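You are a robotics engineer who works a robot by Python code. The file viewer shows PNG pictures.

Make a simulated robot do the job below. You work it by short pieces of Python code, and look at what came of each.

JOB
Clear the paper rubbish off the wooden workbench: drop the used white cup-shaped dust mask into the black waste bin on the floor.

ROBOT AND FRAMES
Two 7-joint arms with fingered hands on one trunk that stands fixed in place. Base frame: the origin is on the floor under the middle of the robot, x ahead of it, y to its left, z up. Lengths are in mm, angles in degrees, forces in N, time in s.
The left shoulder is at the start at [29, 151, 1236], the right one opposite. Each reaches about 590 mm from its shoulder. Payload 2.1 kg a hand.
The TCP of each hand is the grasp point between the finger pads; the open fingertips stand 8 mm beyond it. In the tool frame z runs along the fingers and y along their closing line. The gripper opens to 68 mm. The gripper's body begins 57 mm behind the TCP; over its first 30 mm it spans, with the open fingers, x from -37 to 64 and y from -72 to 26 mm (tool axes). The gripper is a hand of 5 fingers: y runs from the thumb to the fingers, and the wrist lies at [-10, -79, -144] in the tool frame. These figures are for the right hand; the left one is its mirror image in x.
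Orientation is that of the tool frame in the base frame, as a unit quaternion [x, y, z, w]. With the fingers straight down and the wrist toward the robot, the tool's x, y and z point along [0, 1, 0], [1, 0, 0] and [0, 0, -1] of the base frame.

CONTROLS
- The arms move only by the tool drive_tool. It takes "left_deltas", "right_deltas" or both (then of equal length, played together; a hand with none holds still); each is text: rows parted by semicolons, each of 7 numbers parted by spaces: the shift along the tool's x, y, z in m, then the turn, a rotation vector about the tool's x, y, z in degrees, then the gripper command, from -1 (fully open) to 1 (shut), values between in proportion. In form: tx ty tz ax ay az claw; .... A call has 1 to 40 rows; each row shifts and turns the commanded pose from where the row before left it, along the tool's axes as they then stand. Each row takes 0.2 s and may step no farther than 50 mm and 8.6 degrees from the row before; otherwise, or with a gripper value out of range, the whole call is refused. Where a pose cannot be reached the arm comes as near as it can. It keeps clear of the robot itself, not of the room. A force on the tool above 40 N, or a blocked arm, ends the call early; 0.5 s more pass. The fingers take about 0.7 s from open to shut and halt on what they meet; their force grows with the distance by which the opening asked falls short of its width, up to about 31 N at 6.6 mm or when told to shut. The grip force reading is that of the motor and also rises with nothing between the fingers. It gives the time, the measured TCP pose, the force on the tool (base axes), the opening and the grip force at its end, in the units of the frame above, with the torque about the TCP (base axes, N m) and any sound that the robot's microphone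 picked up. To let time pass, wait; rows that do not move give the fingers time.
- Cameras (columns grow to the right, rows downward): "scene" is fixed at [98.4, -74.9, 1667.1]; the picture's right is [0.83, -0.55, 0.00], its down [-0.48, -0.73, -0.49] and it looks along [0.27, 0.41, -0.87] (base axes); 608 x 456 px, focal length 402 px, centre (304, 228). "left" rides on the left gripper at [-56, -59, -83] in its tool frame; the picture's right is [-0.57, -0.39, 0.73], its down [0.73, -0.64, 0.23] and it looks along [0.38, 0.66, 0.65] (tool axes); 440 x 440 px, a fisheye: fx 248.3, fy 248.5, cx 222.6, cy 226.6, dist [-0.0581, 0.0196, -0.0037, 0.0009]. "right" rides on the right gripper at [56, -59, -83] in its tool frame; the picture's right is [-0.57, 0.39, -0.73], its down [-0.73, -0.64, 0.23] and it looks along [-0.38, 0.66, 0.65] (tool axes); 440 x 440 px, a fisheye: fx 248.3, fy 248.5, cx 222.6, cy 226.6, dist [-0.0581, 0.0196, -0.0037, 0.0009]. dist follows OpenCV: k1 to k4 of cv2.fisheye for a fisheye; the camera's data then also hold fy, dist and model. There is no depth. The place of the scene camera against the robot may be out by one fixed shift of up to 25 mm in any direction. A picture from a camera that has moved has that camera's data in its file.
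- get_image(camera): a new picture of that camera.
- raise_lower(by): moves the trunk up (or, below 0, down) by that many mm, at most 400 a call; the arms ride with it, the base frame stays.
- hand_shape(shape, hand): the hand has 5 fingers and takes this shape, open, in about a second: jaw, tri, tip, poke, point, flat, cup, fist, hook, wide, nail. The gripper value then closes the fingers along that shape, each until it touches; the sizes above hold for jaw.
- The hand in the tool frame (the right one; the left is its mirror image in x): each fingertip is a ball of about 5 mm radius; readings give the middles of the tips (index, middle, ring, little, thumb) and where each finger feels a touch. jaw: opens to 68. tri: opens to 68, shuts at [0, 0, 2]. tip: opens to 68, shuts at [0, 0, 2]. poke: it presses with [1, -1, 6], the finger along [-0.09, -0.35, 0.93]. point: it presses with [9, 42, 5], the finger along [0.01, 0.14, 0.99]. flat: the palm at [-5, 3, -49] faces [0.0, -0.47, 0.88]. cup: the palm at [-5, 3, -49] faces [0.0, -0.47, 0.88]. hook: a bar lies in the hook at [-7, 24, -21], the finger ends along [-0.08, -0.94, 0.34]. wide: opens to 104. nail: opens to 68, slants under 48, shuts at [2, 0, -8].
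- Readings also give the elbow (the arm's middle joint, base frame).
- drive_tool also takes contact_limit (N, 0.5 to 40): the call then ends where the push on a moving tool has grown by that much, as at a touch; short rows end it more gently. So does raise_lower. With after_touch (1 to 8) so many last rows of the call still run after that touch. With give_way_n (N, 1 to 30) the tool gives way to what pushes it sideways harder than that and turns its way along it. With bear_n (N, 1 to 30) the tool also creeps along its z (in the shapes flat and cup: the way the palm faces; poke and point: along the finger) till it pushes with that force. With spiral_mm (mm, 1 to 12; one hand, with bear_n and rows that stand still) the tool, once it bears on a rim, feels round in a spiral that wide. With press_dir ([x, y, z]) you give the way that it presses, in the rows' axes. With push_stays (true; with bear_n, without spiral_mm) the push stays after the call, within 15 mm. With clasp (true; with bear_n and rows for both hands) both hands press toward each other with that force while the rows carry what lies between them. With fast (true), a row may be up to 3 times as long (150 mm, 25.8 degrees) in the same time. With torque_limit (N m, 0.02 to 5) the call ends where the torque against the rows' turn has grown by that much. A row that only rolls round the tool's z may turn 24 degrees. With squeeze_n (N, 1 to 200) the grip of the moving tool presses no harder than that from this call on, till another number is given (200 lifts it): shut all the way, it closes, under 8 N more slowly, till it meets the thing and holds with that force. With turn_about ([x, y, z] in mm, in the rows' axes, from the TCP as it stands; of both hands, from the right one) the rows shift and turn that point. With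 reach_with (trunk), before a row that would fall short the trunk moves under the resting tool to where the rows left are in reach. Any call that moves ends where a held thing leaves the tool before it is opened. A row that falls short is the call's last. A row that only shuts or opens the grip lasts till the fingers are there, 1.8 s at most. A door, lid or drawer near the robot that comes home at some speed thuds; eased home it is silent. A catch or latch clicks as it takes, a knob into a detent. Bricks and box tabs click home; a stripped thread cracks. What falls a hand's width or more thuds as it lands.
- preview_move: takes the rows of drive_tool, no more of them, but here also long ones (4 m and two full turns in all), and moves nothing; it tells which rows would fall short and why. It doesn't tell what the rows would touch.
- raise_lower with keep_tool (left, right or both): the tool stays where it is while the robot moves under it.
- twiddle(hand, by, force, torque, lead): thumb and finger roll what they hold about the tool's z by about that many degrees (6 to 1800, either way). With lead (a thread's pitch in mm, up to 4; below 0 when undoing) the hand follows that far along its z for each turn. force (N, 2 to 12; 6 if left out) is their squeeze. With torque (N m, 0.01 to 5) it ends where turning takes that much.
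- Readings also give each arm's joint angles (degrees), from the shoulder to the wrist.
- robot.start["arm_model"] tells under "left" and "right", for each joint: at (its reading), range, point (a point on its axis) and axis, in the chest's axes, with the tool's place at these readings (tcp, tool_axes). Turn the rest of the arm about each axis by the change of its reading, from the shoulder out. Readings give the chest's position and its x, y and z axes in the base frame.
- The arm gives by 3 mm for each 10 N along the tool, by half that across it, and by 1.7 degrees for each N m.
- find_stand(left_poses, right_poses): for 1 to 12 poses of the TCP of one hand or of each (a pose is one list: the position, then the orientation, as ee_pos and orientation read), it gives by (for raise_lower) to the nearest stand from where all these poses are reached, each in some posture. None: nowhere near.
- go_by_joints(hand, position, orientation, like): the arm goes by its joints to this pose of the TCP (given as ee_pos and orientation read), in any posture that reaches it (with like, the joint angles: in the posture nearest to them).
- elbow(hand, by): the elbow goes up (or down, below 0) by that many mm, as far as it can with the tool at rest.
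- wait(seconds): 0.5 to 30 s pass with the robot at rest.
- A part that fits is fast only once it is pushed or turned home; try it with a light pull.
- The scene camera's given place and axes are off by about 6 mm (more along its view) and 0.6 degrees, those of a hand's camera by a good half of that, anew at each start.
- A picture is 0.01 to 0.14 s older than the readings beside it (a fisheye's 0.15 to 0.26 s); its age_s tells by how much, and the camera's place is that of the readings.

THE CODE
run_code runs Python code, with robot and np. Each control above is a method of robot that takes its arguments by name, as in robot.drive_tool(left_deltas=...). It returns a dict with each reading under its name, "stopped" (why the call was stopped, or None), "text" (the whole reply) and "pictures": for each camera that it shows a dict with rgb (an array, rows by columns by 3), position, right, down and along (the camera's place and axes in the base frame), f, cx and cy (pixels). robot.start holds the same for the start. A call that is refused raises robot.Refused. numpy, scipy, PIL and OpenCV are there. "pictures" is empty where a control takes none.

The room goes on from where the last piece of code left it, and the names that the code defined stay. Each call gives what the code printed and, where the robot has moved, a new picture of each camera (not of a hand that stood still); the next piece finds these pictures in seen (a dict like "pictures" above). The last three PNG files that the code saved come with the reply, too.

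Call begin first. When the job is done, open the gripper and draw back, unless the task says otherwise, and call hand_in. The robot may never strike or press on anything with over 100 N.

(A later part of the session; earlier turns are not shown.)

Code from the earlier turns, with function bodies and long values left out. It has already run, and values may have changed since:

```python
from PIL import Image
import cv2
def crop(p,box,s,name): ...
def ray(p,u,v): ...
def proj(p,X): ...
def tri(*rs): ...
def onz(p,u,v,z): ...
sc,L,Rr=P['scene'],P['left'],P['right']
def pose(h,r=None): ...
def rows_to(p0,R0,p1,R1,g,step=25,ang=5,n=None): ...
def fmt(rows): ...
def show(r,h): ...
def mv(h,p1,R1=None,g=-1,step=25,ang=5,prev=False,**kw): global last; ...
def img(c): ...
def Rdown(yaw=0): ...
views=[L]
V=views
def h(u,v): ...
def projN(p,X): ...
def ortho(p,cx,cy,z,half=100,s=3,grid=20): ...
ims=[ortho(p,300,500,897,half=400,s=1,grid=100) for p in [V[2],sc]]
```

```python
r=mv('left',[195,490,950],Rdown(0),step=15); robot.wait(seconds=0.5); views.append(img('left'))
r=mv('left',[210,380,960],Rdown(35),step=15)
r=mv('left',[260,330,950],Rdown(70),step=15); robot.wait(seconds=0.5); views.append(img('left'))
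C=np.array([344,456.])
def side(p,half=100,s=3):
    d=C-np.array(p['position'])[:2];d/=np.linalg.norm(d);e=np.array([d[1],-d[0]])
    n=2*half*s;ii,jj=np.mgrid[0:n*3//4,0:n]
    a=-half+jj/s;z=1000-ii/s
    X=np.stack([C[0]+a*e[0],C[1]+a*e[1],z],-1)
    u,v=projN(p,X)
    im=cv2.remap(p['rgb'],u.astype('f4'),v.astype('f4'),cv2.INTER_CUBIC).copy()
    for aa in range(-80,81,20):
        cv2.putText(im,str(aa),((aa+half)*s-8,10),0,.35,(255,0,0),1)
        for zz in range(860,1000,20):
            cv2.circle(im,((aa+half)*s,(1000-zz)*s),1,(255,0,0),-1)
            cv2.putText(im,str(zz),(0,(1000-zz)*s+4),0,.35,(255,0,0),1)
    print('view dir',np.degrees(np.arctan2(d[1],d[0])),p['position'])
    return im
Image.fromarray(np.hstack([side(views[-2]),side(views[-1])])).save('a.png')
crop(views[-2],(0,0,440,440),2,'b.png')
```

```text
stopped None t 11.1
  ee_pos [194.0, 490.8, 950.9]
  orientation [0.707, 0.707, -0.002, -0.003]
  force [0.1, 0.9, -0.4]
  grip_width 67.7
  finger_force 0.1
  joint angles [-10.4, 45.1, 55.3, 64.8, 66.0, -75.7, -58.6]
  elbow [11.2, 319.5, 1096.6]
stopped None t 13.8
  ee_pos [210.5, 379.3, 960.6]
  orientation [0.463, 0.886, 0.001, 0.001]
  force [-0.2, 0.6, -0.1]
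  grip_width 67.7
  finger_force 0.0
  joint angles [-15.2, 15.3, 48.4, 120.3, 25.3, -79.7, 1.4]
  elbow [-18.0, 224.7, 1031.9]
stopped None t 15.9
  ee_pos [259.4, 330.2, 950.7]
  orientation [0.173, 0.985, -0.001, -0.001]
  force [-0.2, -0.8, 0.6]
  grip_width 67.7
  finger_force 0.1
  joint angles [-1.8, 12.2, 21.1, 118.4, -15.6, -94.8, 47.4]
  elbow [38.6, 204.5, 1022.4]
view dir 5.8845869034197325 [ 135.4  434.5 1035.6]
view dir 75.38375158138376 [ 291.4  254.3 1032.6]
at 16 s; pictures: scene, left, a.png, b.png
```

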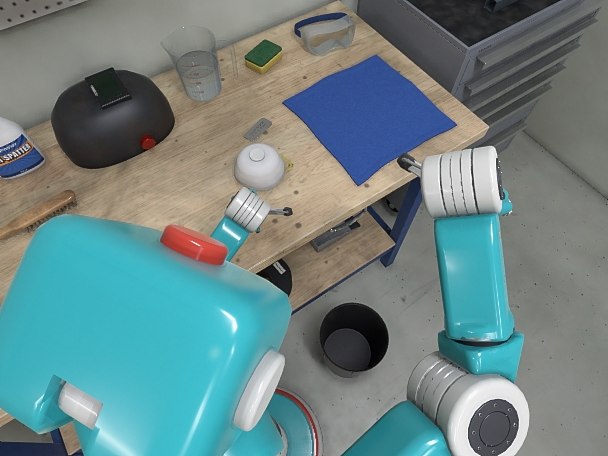

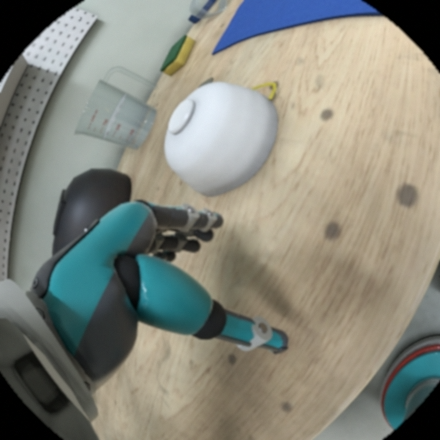

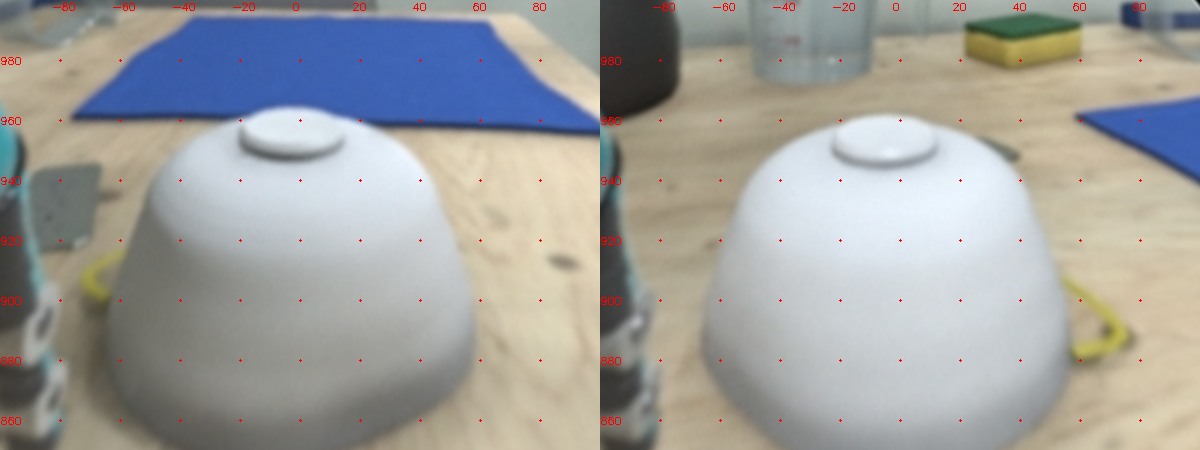

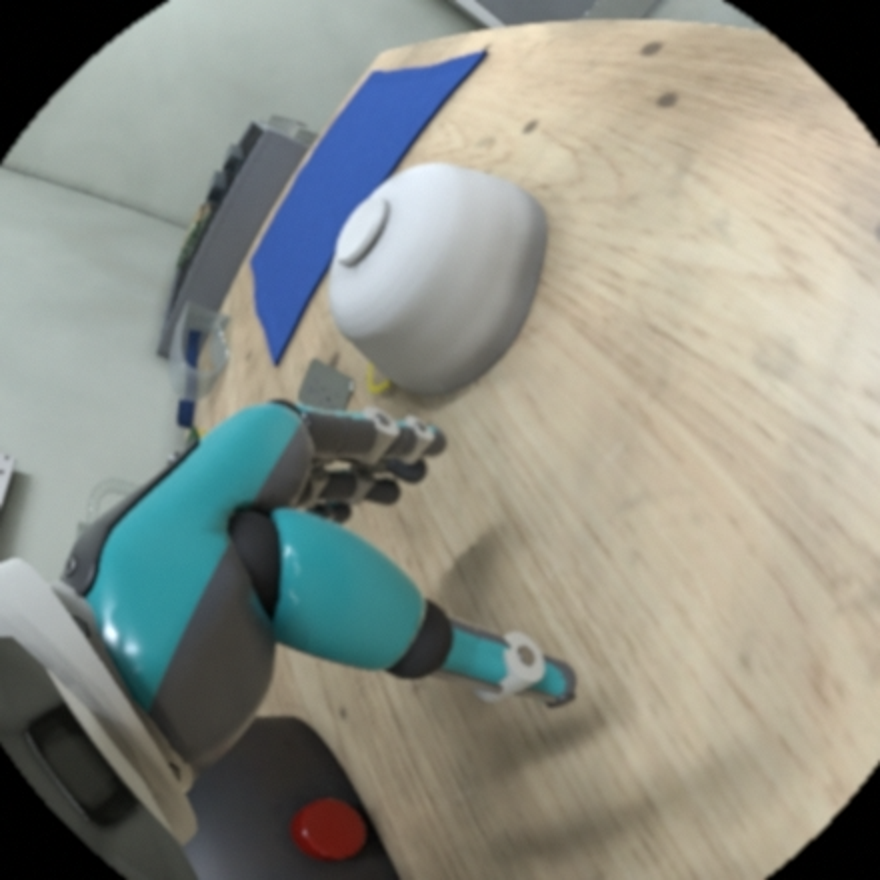

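```python
def seg(p):
    hsv=cv2.cvtColor(cv2.GaussianBlur(p['rgb'],(0,0),.8),cv2.COLOR_RGB2LAB).astype(float)
    return hsv
# refine valve and knots
Vs=views
print('valve',tri(ray(L,210+472/7-.5,240+470/7-.5),ray(V[1],*h(594,755)),ray(V[2],*h(608,483)),ray(Vs[3],*h(351,339)),ray(Vs[4],*h(360,231)),ray(Vs[5],180,115.5)))
print('knot',tri(ray(L,210+795/7-.5,240+78/7-.5),ray(V[1],*h(697,633)),ray(V[2],*h(687,383)),ray(Vs[3],*h(513,215)),ray(Vs[4],*h(531,127)),ray(Vs[5],326.5,114.5)))
print('knot3',tri(ray(L,368.5,269.5),ray(V[1],*h(788,680)),ray(V[2],*h(779,407)),ray(Vs[3],*h(640,206)),ray(Vs[4],*h(666,101)),ray(Vs[5],332,230.5)))
out=[]
for z in [897,915,925,935]:
    n=300;ii,jj=np.mgrid[0:n,0:n]
    X=np.stack([344-75+jj/2,456+75-ii/2,np.full(ii.shape,z,float)],-1)
    cnt=np.zeros((n,n))
    for p in [Vs[0],Vs[1],Vs[2],Vs[4],Vs[5]]:
        lab=seg(p);m=(lab[...,2]<135).astype('f4')
        u,v=projN(p,X)
        cnt+=cv2.remap(m,u.astype('f4'),v.astype('f4'),cv2.INTER_LINEAR)
    out.append((cnt/5*255).astype('u1'))
    M=(cnt>4.5).astype('u1');k,lb=cv2.connectedComponents(M);M=lb==lb[150,150]
    pts=X[M][:,:2]
    print(z,'c',pts.mean(0),[(a,round(float(np.ptp(pts@np.array([np.cos(np.radians(a)),np.sin(np.radians(a))]))))) for a in range(0,180,15)])
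Image.fromarray(np.hstack(out)).save('a.png')
ims=[ortho(p,350,460,897) for p in [Vs[4],Vs[5]]]
Image.fromarray(np.hstack(ims)).save('b.png')
```

```text
valve (array([342.8, 457. , 955.4]), [2.0, 1.4, 2.4, 0.3, 2.5, 4.0])
knot (array([381.4, 357.9, 894.7]), [2.3, 1.8, 1.7, 0.3, 2.2, 4.1])
knot3 (array([300.8, 320.5, 895.9]), [1.8, 2.0, 1.3, 1.2, 3.3, 3.5])
897 c [347.3 461.8] [(0, 126), (15, 132), (30, 132), (45, 132), (60, 129), (75, 127), (90, 123), (105, 121), (120, 120), (135, 117), (150, 115), (165, 119)]
915 c [342.3 457.7] [(0, 118), (15, 123), (30, 125), (45, 124), (60, 125), (75, 120), (90, 112), (105, 114), (120, 117), (135, 117), (150, 113), (165, 111)]
925 c [340.5 456.3] [(0, 109), (15, 112), (30, 116), (45, 121), (60, 120), (75, 115), (90, 106), (105, 108), (120, 112), (135, 110), (150, 106), (165, 103)]
935 c [338.9 455. ] [(0, 102), (15, 108), (30, 113), (45, 116), (60, 114), (75, 109), (90, 99), (105, 99), (120, 102), (135, 100), (150, 99), (165, 96)]
at 16 s; pictures: a.png, b.png
```

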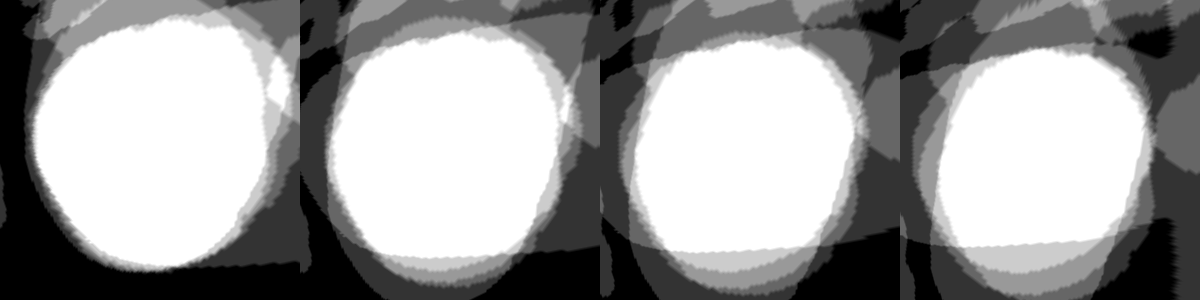

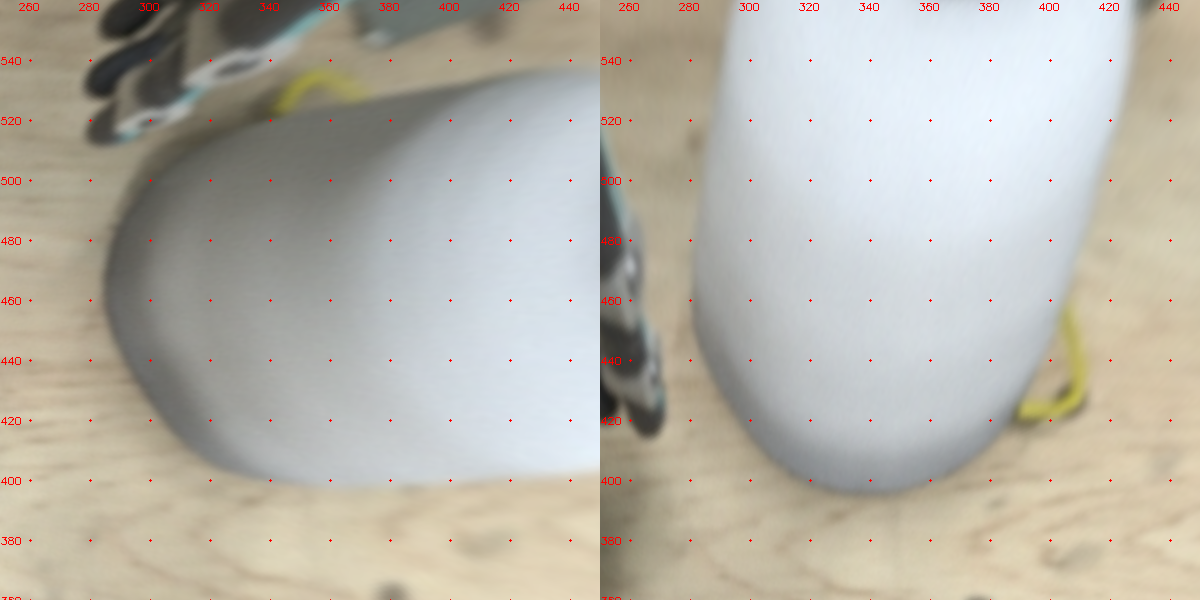

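```python
r=mv('left',[290,380,1030],Rdown(40),step=15)
r=robot.hand_shape(shape='wide',hand='left');last=r;print(r['text'])
r=mv('left',[343,457,1000],Rdown(30),step=15)
print(r['left_fingertips'])
```

```text
stopped None t 18.2
  ee_pos [290.2, 379.4, 1029.5]
  orientation [0.425, 0.905, 0.0, 0.0]
  force [0.8, 0.1, -0.6]
  grip_width 67.7
  finger_force 0.1
  joint angles [6.2, 31.5, 32.6, 114.3, 18.1, -96.3, 18.0]
  elbow [62.1, 278.2, 1055.6]
time_s: 19.1
left_ee_pos: [290.5, 379.0, 1029.5]
left_orientation: [0.424, 0.906, 0.001, 0.0]
left_force: [0.0, -0.8, -0.1]
left_torque: [0.02, -0.01, 0.01]
left_grip_width: 102.1
left_finger_force: 0.0
left_shape: wide
left_fingertips: [[-3.9, 55.2, -10.1], [7.4, 54.9, -7.9], [18.9, 54.2, -8.8], [30.6, 49.8, -23.0], [-0.7, -55.5, -8.3]]
left_joint angles: [6.3, 31.5, 32.5, 114.3, 18.0, -96.3, 18.1]
left_elbow: [62.8, 275.8, 1056.0]
right_ee_pos: [414.9, 15.9, 1235.5]
right_orientation: [0.707, 0.707, -0.002, 0.001]
right_force: [0.7, -0.6, 0.3]
right_torque: [0.01, -0.01, 0.03]
right_grip_width: 67.5
right_finger_force: 0.1
right_shape: jaw
right_fingertips: [[4.0, 37.9, 2.2], [-7.6, 38.7, 2.9], [-18.0, 39.0, 0.2], [-28.2, 36.9, -11.7], [0.5, -39.2, 1.0]]
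right_joint angles: [96.0, 2.6, -53.6, 72.3, 45.9, -106.7, 51.6]
right_elbow: [246.0, -138.9, 1264.7]
trunk travel left (down, up): [-475.0, 429.0]
chest position: [13.8, 2.2, 1234.9]
chest axes: [[0.9991, -0.0001, -0.0429], [0.0, 1.0, -0.0017], [0.0429, 0.0017, 0.9991]]
stopped None t 21.1
  ee_pos [342.2, 457.4, 1001.2]
  orientation [0.499, 0.867, 0.001, 0.002]
  force [-0.6, 0.3, 0.2]
  grip_width 103.4
  finger_force 0.0
  joint angles [23.3, 42.2, 25.7, 71.1, 28.1, -72.4, -3.4]
  elbow [106.9, 305.0, 1100.8]
[[-3.8, 56.1, -10.2], [7.4, 56.6, -8.9], [18.1, 56.7, -12.0], [31.2, 51.4, -26.2], [-1.1, -55.9, -10.0]]
at 21 s; pictures: scene, left
```

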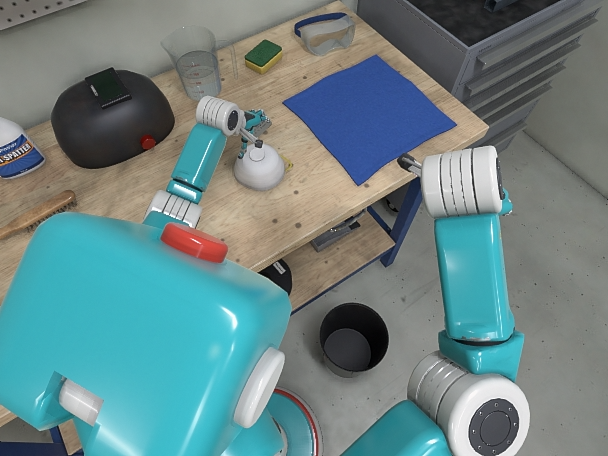

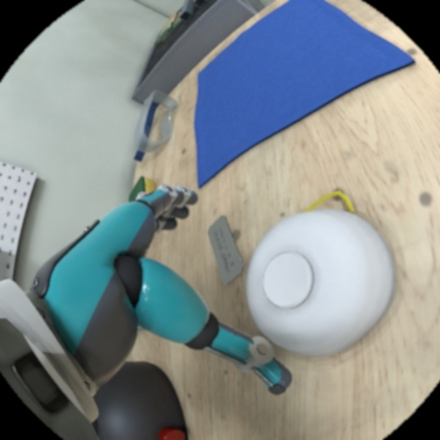

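```python
p=seen['left'];print(onz(p,287.5,279.5,956), p['position'])
r=mv('left',[344,455,945],Rdown(30),step=8,contact_limit=2)
print(r['text'])
robot.wait(seconds=0.5);p=img('left');crop(p,(100,100,440,440),3,'a.png')
crop(img('scene'),(200,90,340,220),7,'b.png')
```

```text
[343. 457. 956.] [ 318.9  379.2 1084.5]
stopped None t 23.9
  ee_pos [345.6, 454.6, 943.9]
  orientation [0.502, 0.865, 0.0, 0.002]
  force [-0.1, 0.7, 0.1]
  grip_width 103.4
  finger_force 0.1
  joint angles [23.1, 38.4, 23.8, 59.7, 27.6, -59.5, -7.5]
  elbow [108.7, 296.2, 1088.8]
time_s: 23.9
left_ee_pos: [345.6, 454.6, 943.9]
left_orientation: [0.502, 0.865, 0.0, 0.002]
left_force: [-0.1, 0.7, 0.1]
left_torque: [-0.01, 0.02, 0.0]
left_grip_width: 103.4
left_finger_force: 0.1
left_shape: wide
left_fingertips: [[-3.8, 56.1, -10.2], [7.4, 56.6, -8.9], [18.1, 56.7, -12.0], [31.2, 51.4, -26.2], [-1.1, -55.9, -10.0]]
left_joint angles: [23.1, 38.4, 23.8, 59.7, 27.6, -59.5, -7.5]
left_elbow: [108.7, 296.2, 1088.8]
right_ee_pos: [415.0, 15.9, 1235.5]
right_orientation: [0.707, 0.707, -0.002, 0.001]
right_force: [-0.3, -0.3, 0.1]
right_torque: [-0.02, -0.02, -0.02]
right_grip_width: 67.5
right_finger_force: 0.2
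right_shape: jaw
right_fingertips: [[4.0, 37.9, 2.2], [-7.6, 38.7, 2.9], [-18.0, 39.0, 0.2], [-28.2, 36.9, -11.7], [0.5, -39.2, 1.0]]
right_joint angles: [96.0, 2.7, -53.5, 72.5, 45.9, -106.8, 51.7]
right_elbow: [247.4, -139.8, 1264.9]
left joints allow a turn about the tool's z of: [30.0, -70.0]
trunk travel left (down, up): [-475.0, 429.0]
chest position: [14.3, 2.7, 1234.9]
chest axes: [[0.9991, -0.0001, -0.0433], [0.0, 1.0, -0.0021], [0.0433, 0.0021, 0.9991]]
at 24 s; pictures: scene, left, a.png, b.png
```

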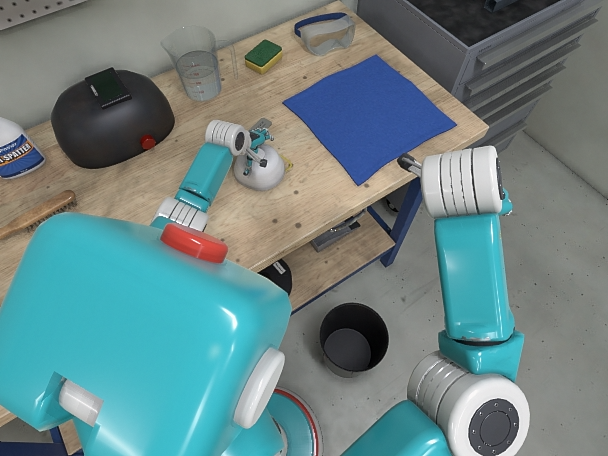

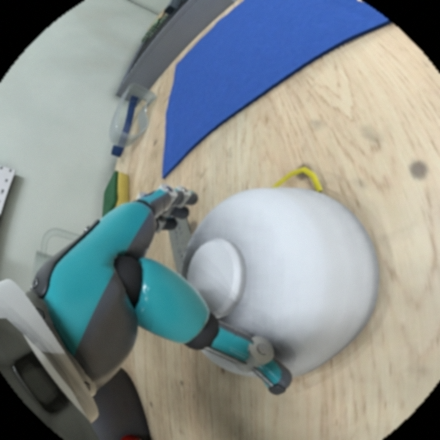

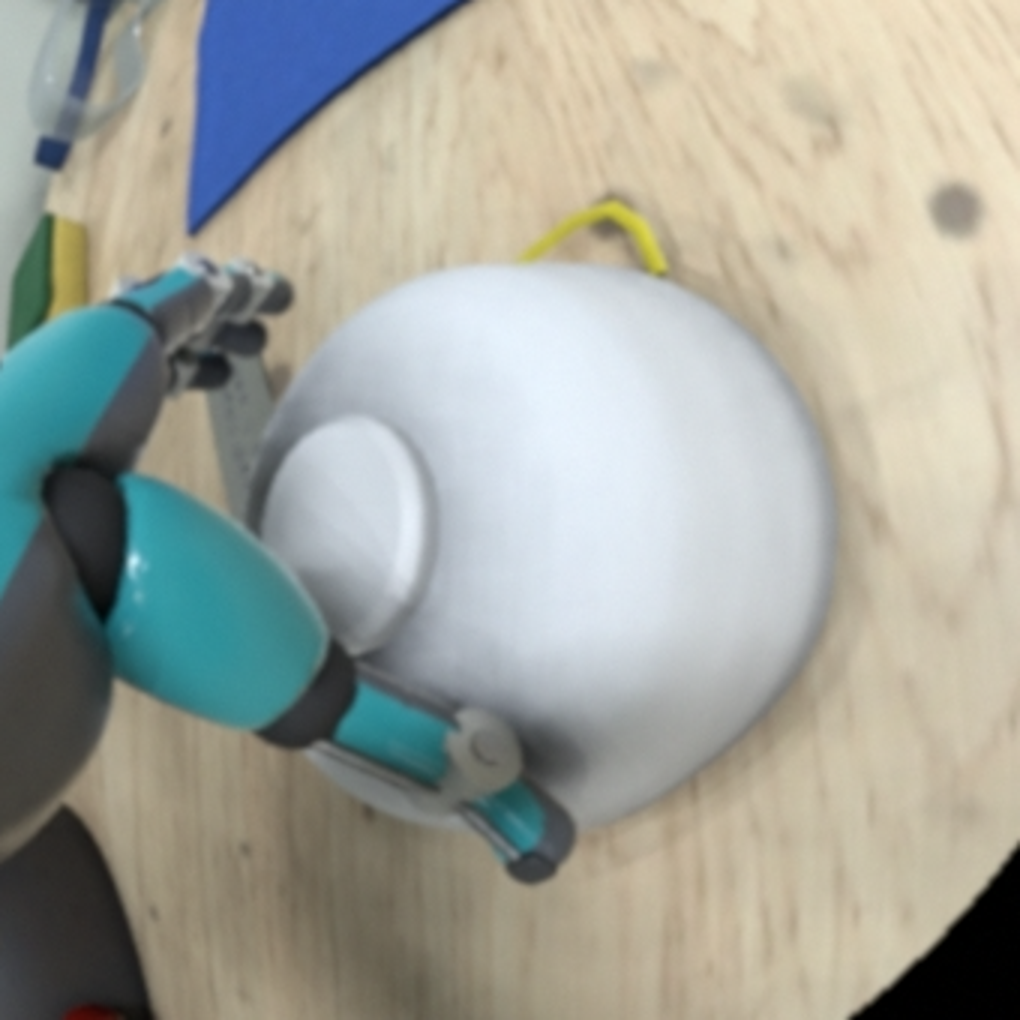

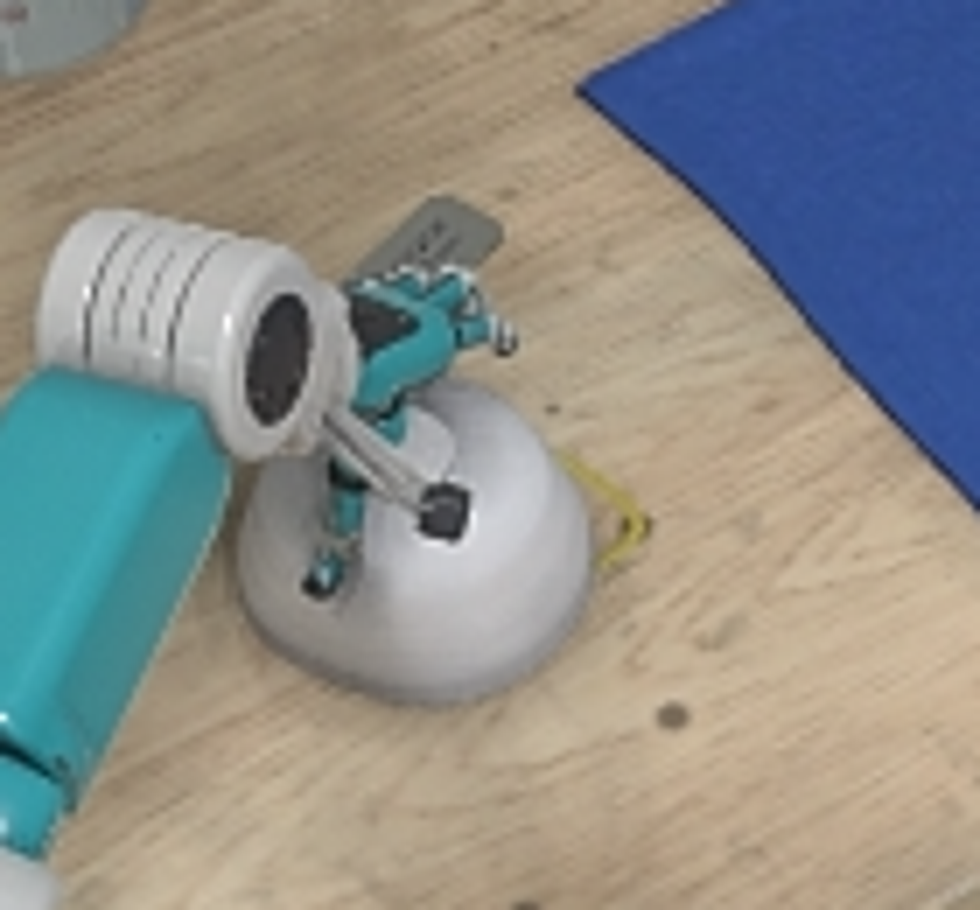

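```python
r=mv('left',[344,454.5,918],Rdown(30),step=3,contact_limit=2)
print(r['text'][:900])
robot.wait(seconds=0.5);p=img('left');crop(p,(100,100,440,440),3,'a.png')
crop(img('scene'),(200,90,340,220),7,'b.png')
```

```text
stopped stopped in row 4 (left hand): the force on the tool changed by as much as was asked; the commanded pose now lies on the row's line, as far along as the tool got t 25.7
  ee_pos [345.7, 454.6, 939.8]
  orientation [0.502, 0.865, 0.0, 0.002]
  force [-0.4, -0.6, 0.1]
  grip_width 103.4
  finger_force 0.1
  joint angles [23.0, 38.1, 23.7, 58.7, 27.7, -58.3, -7.9]
  elbow [109.0, 294.8, 1091.1]
time_s: 25.7
left_ee_pos: [345.7, 454.6, 939.8]
left_orientation: [0.502, 0.865, 0.0, 0.002]
left_force: [-0.4, -0.6, 0.1]
left_torque: [0.02, 0.01, 0.02]
left_grip_width: 103.4
left_finger_force: 0.1
left_shape: wide
left_fingertips: [[-3.8, 56.1, -10.2], [7.4, 56.6, -8.9], [18.1, 56.7, -12.0], [31.2, 51.4, -26.2], [-1.1, -55.9, -10.0]]
left_joint angles: [23.0, 38.1, 23.7, 58.7, 27.7, -58.3, -7.9]
left_elbow: [109.0, 294.8, 1091.1]
right_ee_pos: [415.1, 16.1, 1235.5]
right_orientation: [0.707, 0.707, -0.002, 0.002]
right_force: [0.2, -0.3, -0.4]
right_torque: [-0.02, 0.02, -0.04]
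right_grip_width: 67.5
right_finger_force: 0.1
right_shape: jaw
right_fingertips: [[4.0, 37.9, 2.2], [-7.6, 38.7, 2.9], [-18.0, 39.0, 0.2], [-28.2, 36.9, -11.7], [0.5, -39.2, 1.0]]
right_joint angles: [96.0, 2.7, -53.5, 72.5, 45.9, -106.7, 51.7]
right_elbow: [247.4, -139.8, 1264.9]
left joints allow a turn abo
at 26 s; pictures: scene, left, a.png, b.png
```

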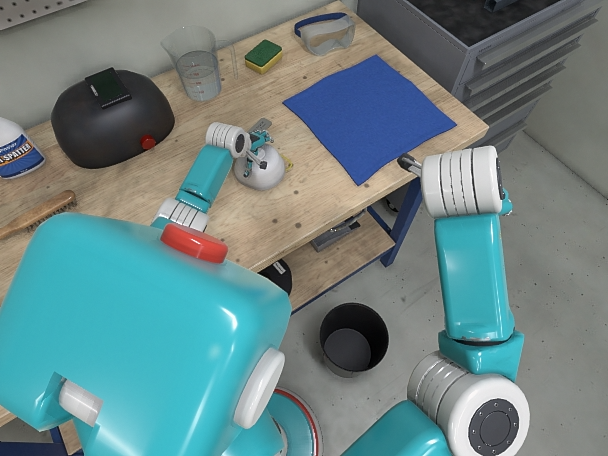

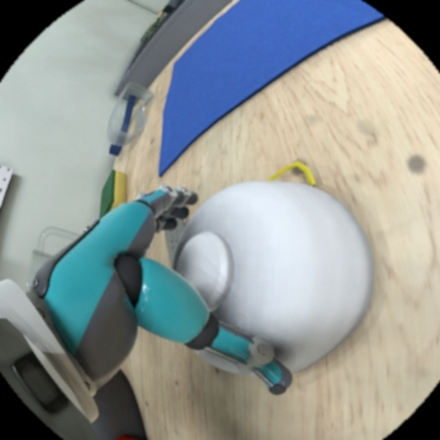

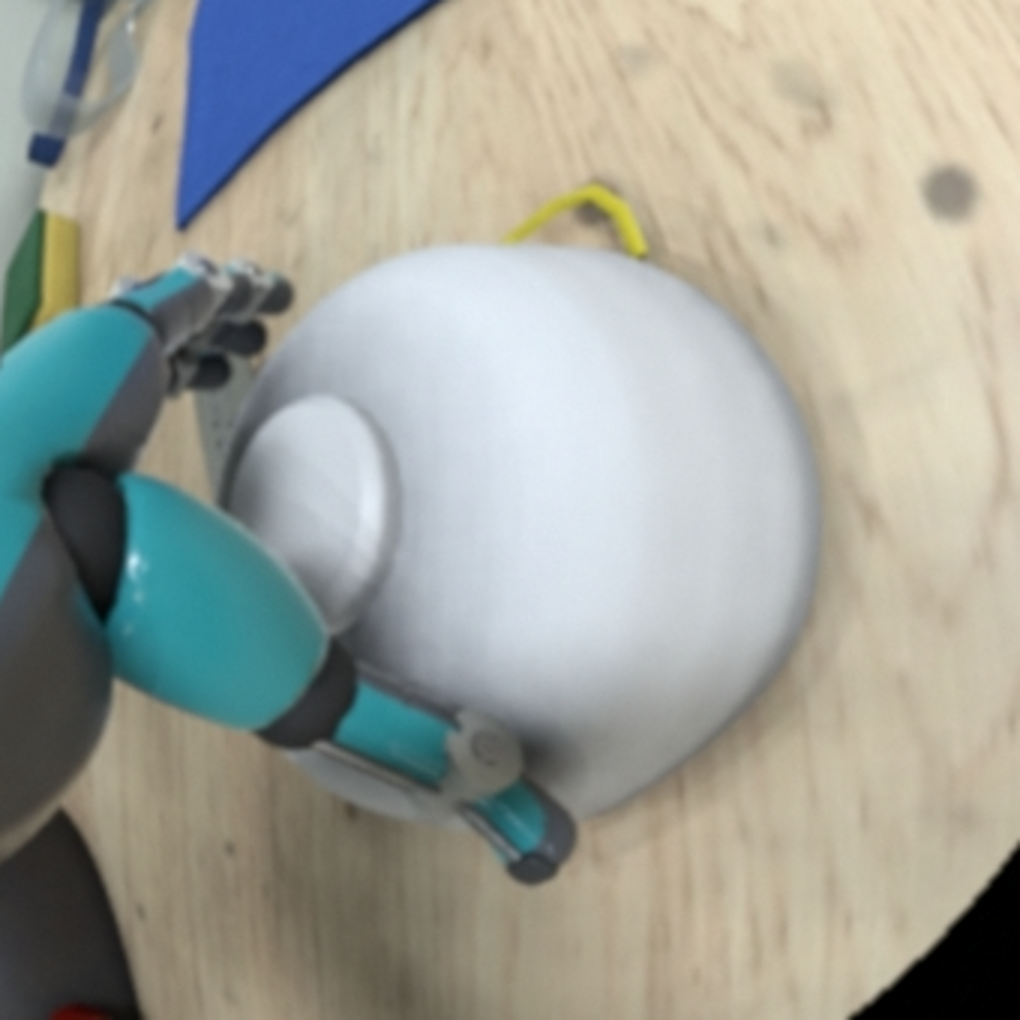

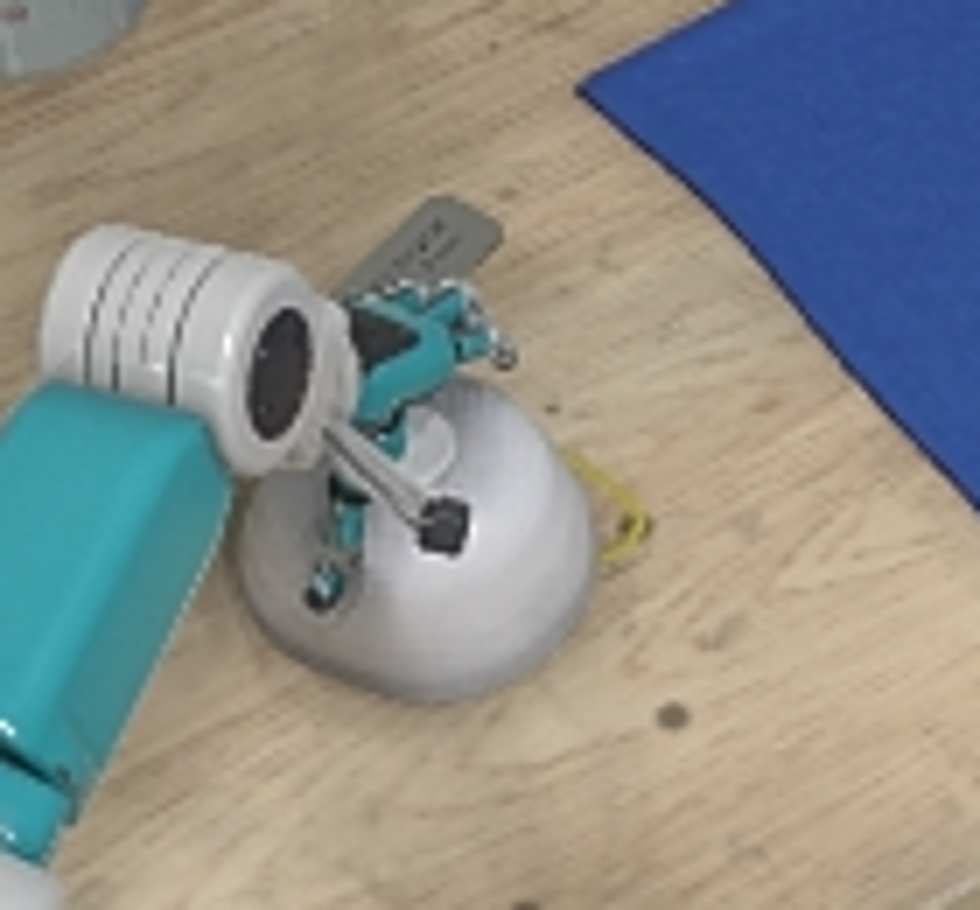

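```python
p0,R0=pose('left')
def onx(p,u,v,x):
    o,d=ray(p,u,v);o=R0.inv().apply(o-p0);d=R0.inv().apply(d);return o+d*(x-o[0])/d[0]
for n,(u,v) in dict(tip=(535,850),ip=(490,745),ipin=(480,705),mid=(400,730),midin=(410,700),mcp=(305,700),mcpin=(345,650),bulge=(200,600),bulgein=(260,545),cmc=(85,535)).items():
    print(n,onx(p,100+u/3-.5,100+v/3-.5,0))
for n,(u,v) in dict(tip=(275,295),dip=(235,275),pip=(195,270),mcp=(135,330),palm=(150,410),palm2=(110,470)).items():
    print(n,onx(p,100+u/3-.5,100+v/3-.5,-4))
print(R0.inv().apply(onz(p,100+305/3,100+510/3,956)-p0))
print(r['text'][900:])
```

```text
tip [ -0.  -55.3  -9.6]
ip [  0.  -40.3  -7.3]
ipin [  0.  -34.4  -5.1]
mid [  0.  -36.2 -20.6]
midin [  0.  -32.4 -16.7]
mcp [  0.  -31.4 -31.7]
mcpin [  0. -25. -23.]
bulge [  0.  -18.9 -40.3]
bulgein [  0.   -9.8 -29.2]
cmc [  0.  -12.  -52.3]
tip [-4.  49.9 -6.9]
dip [ -4.   52.2 -15.4]
pip [ -4.   48.3 -25.2]
mcp [ -4.   23.1 -41.4]
palm [ -4.    6.1 -42.4]
palm2 [ -4.   -5.8 -49.8]
[  2.4  -0.2 -16.2]
ut the tool's z of: [30.0, -70.0]
trunk travel left (down, up): [-475.0, 429.0]
chest position: [14.3, 2.7, 1234.9]
chest axes: [[0.9991, -0.0001, -0.0433], [0.0, 1.0, -0.0021], [0.0433, 0.0021, 0.9991]]
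stopped in row 4 (left hand): the force on the tool changed by as much as was asked; the commanded pose now lies on the row's line, as far along as the tool got
at 26 s; pictures: none, as the robot has not moved
```

```python
r=mv('left',[344,456,990],Rdown(30),step=10)
r=robot.hand_shape(shape='nail',hand='left');last=r;print(r['left_fingertips'],r['left_grip_width'])
def still(h,g,n=3,**kw):
    global last
    r=robot.drive_tool(**{h+'_deltas':fmt([[0]*6+[g]]*n)},**kw);last=r
    print(r['stopped'],r[h+'_ee_pos'],r[h+'_grip_width'],r[h+'_finger_force'],r[h+'_force'],r[h+'_fingertips'],[ (k,v) for k,v in r.items() if 'touch' in k or 'sound' in k]);return r
for g in [0.2,-0.05,-0.33]:
    still('left',g,4)
p=img('left');crop(p,(100,100,440,440),3,'a.png');pv1=p
crop(img('scene'),(200,90,340,220),7,'b.png')
```

```text
stopped None t 27.7
  ee_pos [342.8, 455.6, 988.9]
  orientation [0.501, 0.866, 0.0, -0.002]
  force [0.0, -0.2, -0.9]
  grip_width 103.4
  finger_force 0.1
  joint angles [22.8, 41.4, 24.9, 69.9, 27.7, -70.6, -3.5]
  elbow [103.0, 302.1, 1095.3]
[[-0.8, 39.1, -1.7], [6.6, -2.1, -28.8], [17.2, -3.5, -31.7], [23.5, -4.3, -36.0], [0.4, -40.0, 0.0]] 67.7
None [342.9, 455.5, 988.5] 25.3 0.1 [-0.7, 0.4, 0.6] [[0.4, 18.6, -7.5], [6.4, -2.0, -31.3], [16.4, -4.3, -36.8], [24.1, -5.9, -41.0], [-1.1, -19.4, -7.6]] []
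None [342.9, 455.6, 988.5] 34.4 0.0 [-0.6, 0.5, 0.0] [[-0.1, 22.4, -6.7], [6.4, -2.0, -31.3], [16.4, -4.3, -36.8], [24.1, -5.9, -41.0], [0.5, -22.7, -8.0]] []
None [342.9, 455.5, 988.5] 44.2 0.2 [0.1, 0.0, 0.1] [[-0.1, 26.8, -6.8], [6.4, -2.0, -31.3], [16.4, -4.3, -36.8], [24.1, -5.9, -41.0], [-0.3, -27.6, -8.3]] []
at 33 s; pictures: scene, left, a.png, b.png
```

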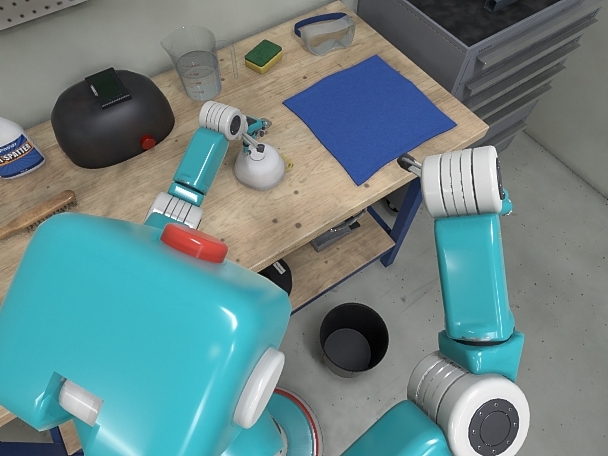

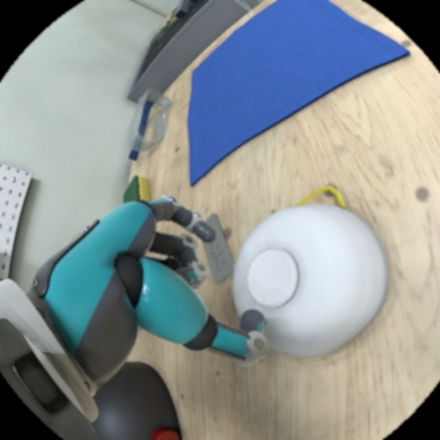

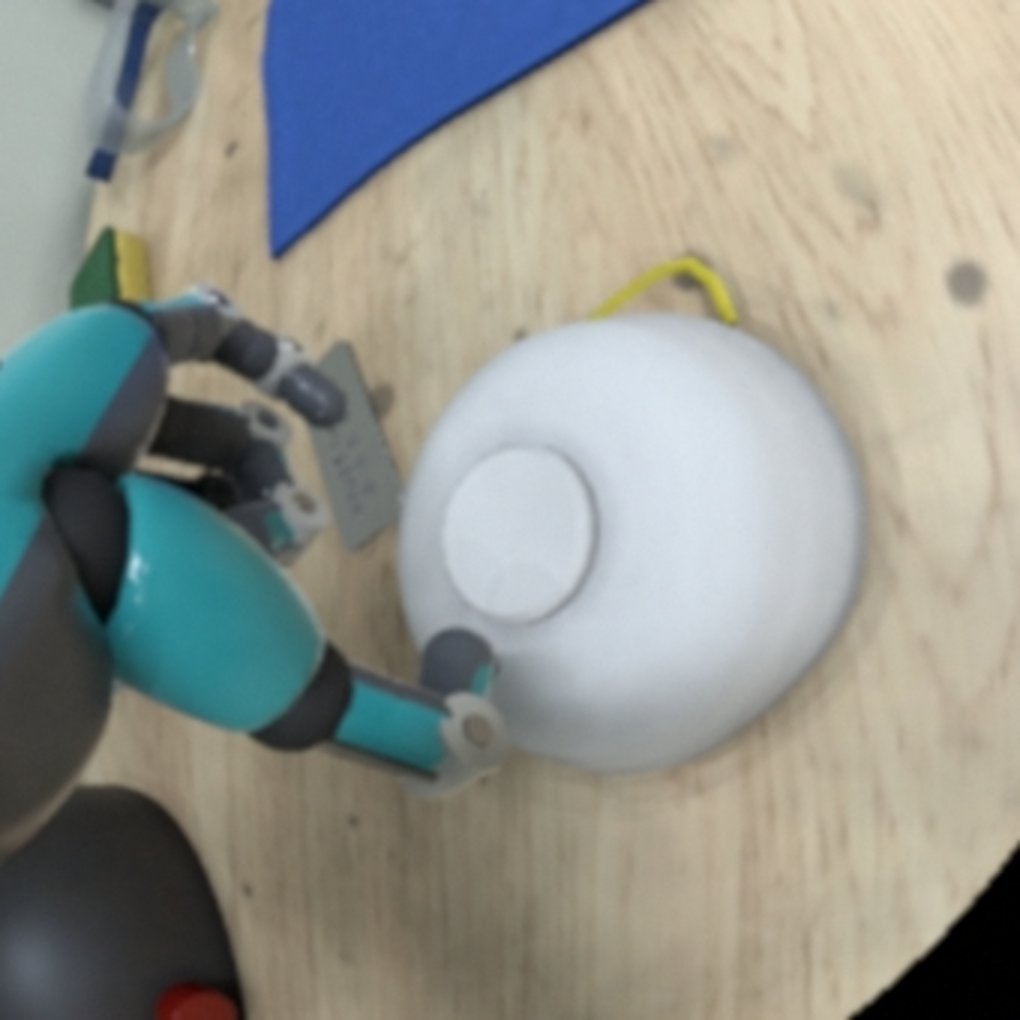

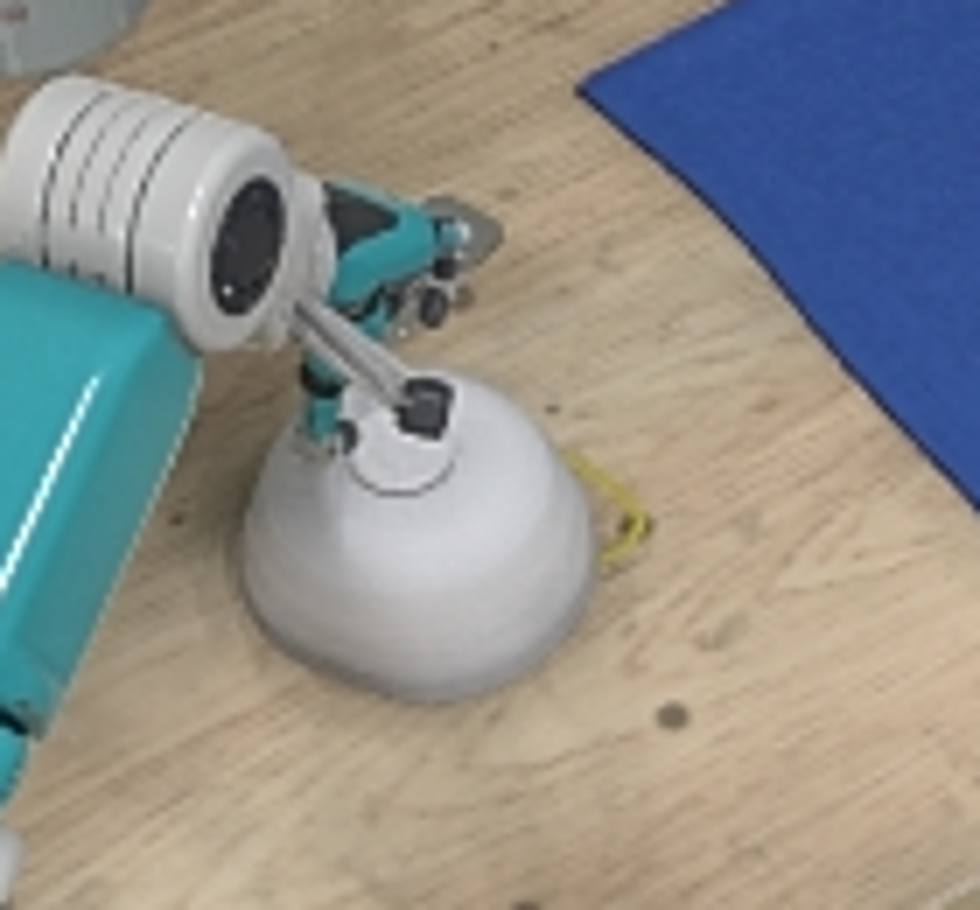

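```python
def overlay(p,r,extra=[],box=(150,170,350,370),s=5,name='a.png'):
    p0,R0=pose('left',r)
    im=np.array(Image.fromarray(p['rgb']).crop(box).resize(((box[2]-box[0])*s,(box[3]-box[1])*s),Image.BICUBIC))
    def dot(X,c,rad=3):
        u,v=proj(p,X);cv2.circle(im,(int((u-box[0]+.5)*s),int((v-box[1]+.5)*s)),rad,c,-1)
    for t in r['left_fingertips']: dot(p0+R0.apply(t),(255,0,0))
    for X in extra: dot(X,(0,200,0),2)
    Image.fromarray(im).save(name)
vc=onz(pv1,100+518/3-.5,100+535/3-.5,956);print(vc)
circ=lambda c,r,z:[np.array([c[0]+r*np.cos(a),c[1]+r*np.sin(a),z]) for a in np.linspace(0,2*np.pi,24,endpoint=False)]
overlay(pv1,last,circ(vc,17,956)+circ(vc,17,951))
```

```text
[345.  458.4 956. ]
at 33 s; pictures: a.png
```

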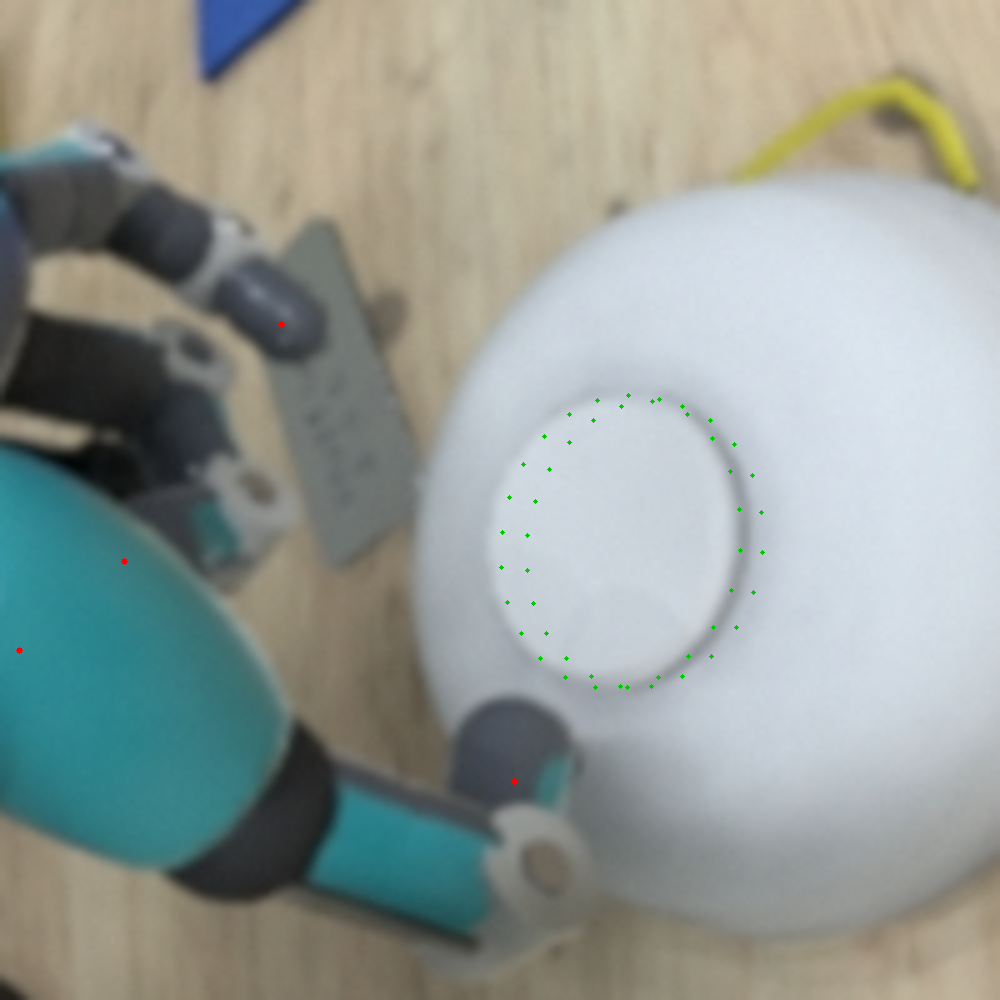

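```python
r=mv('left',[344.7,458.7,957],Rdown(30),g=-0.36,step=6,contact_limit=3)
still('left',-0.36,3)
pv2=img('left')
overlay(pv2,last,circ(vc,17,956)+circ(vc,17,951))
crop(img('scene'),(220,110,300,200),10,'b.png')
```

```text
stopped None t 35.6
  ee_pos [344.7, 459.4, 958.0]
  orientation [0.501, 0.866, 0.0, -0.002]
  force [0.0, 0.3, -0.1]
  grip_width 47.3
  finger_force 0.0
  joint angles [23.4, 39.9, 23.9, 61.9, 27.7, -62.8, -6.4]
  elbow [109.9, 299.5, 1094.3]
None [344.8, 459.4, 958.1] 47.3 0.1 [-1.2, 0.2, 0.4] [[-0.1, 26.8, -6.8], [6.4, -2.0, -31.3], [16.4, -4.3, -36.8], [24.1, -5.9, -41.0], [0.0, -29.4, -8.5]] []
at 36 s; pictures: scene, left, a.png, b.png
```

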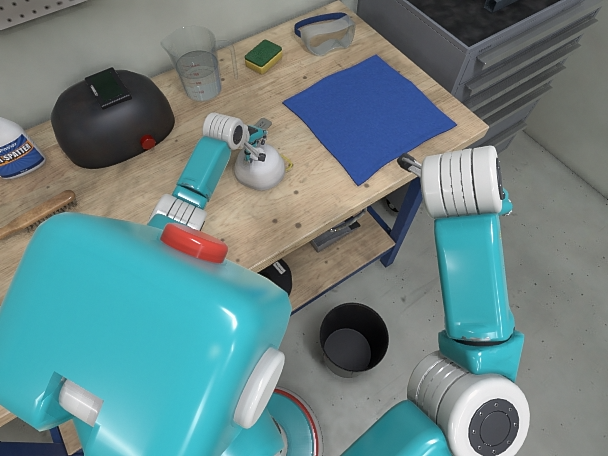

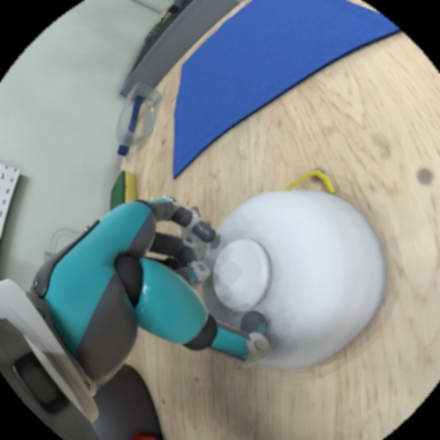

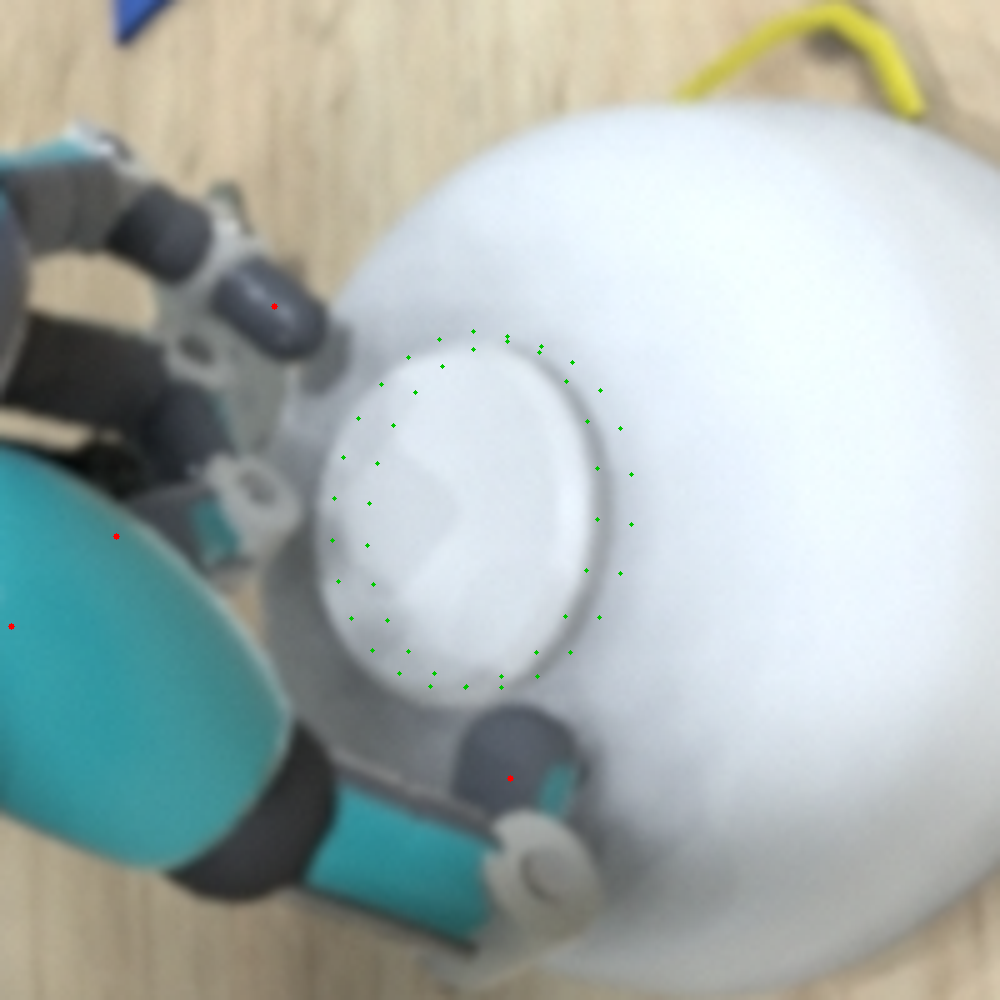

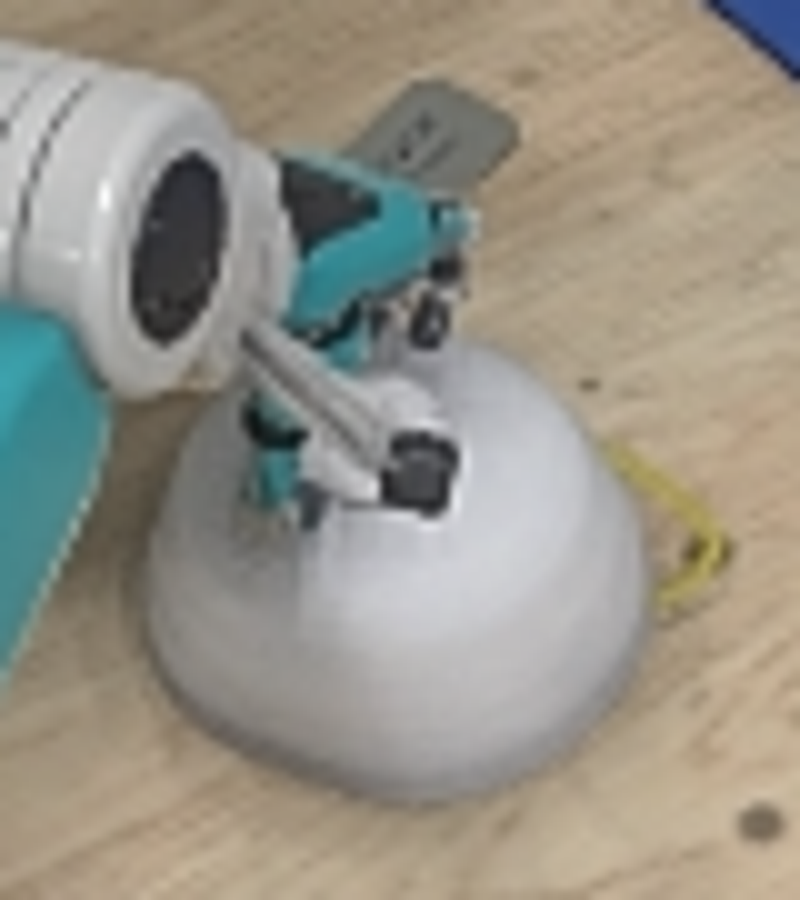

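```python
print(onz(pv2,150+452/5-.5,170+522/5-.5,956))
r=mv('left',[344.3,459.2,940],Rdown(30),g=-0.36,step=2,contact_limit=2)
still('left',-0.36,3)
print(last['text'][:700])
pv3=img('left')
overlay(pv3,last,circ(vc,17,956)+circ(vc,17,951))
crop(img('scene'),(220,110,300,200),10,'b.png')
```

```text
[343.8 458.6 956. ]
stopped stopped in row 4 (left hand): the force on the tool changed by as much as was asked; the commanded pose now lies on the row's line, as far along as the tool got t 37.6
  ee_pos [344.5, 458.8, 953.7]
  orientation [0.501, 0.866, -0.001, -0.002]
  force [0.3, -1.1, -0.8]
  grip_width 47.6
  finger_force 0.1
  joint angles [23.4, 39.6, 23.7, 61.1, 27.7, -62.0, -6.7]
  elbow [108.3, 294.1, 1094.5]
None [344.4, 458.7, 953.9] 47.6 0.0 [0.3, -0.3, 0.3] [[-0.1, 26.8, -6.8], [6.4, -2.0, -31.3], [16.4, -4.3, -36.8], [24.1, -5.9, -41.0], [0.0, -29.4, -8.5]] []
time_s: 38.3
left_ee_pos: [344.4, 458.7, 953.9]
left_orientation: [0.501, 0.866, -0.001, -0.002]
left_force: [0.3, -0.3, 0.3]
left_mean force: [-0.55, 0.35, -0.07]
left_torque: [0.02, 0.02, 0.02]
left_grip_width: 47.6
left_finger_force: 0.0
left_shape: nail
left_fingertips: [[-0.1, 26.8, -6.8], [6.4, -2.0, -31.3], [16.4, -4.3, -36.8], [24.1, -5.9, -41.0], [0.0, -29.4, -8.5]]
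left_joint angles: [23.5, 39.6, 23.7, 61.1, 27.7, -62.0, -6.7]
left_elbow: [108.3, 294.1, 1094.5]
right_ee_pos: [415.0, 15.9, 1235.5]
right_orientation: [0.707, 0.707, -0.002, 0.001]
right_force: [0.9, 0.4, -0.6]
right_mean force: [-0.1, -0.48, 0.07]
right_torque: [0.04, 0.0, 0.01]
right_grip_width: 67.5
right_finger_for
at 38 s; pictures: scene, left, a.png, b.png
```

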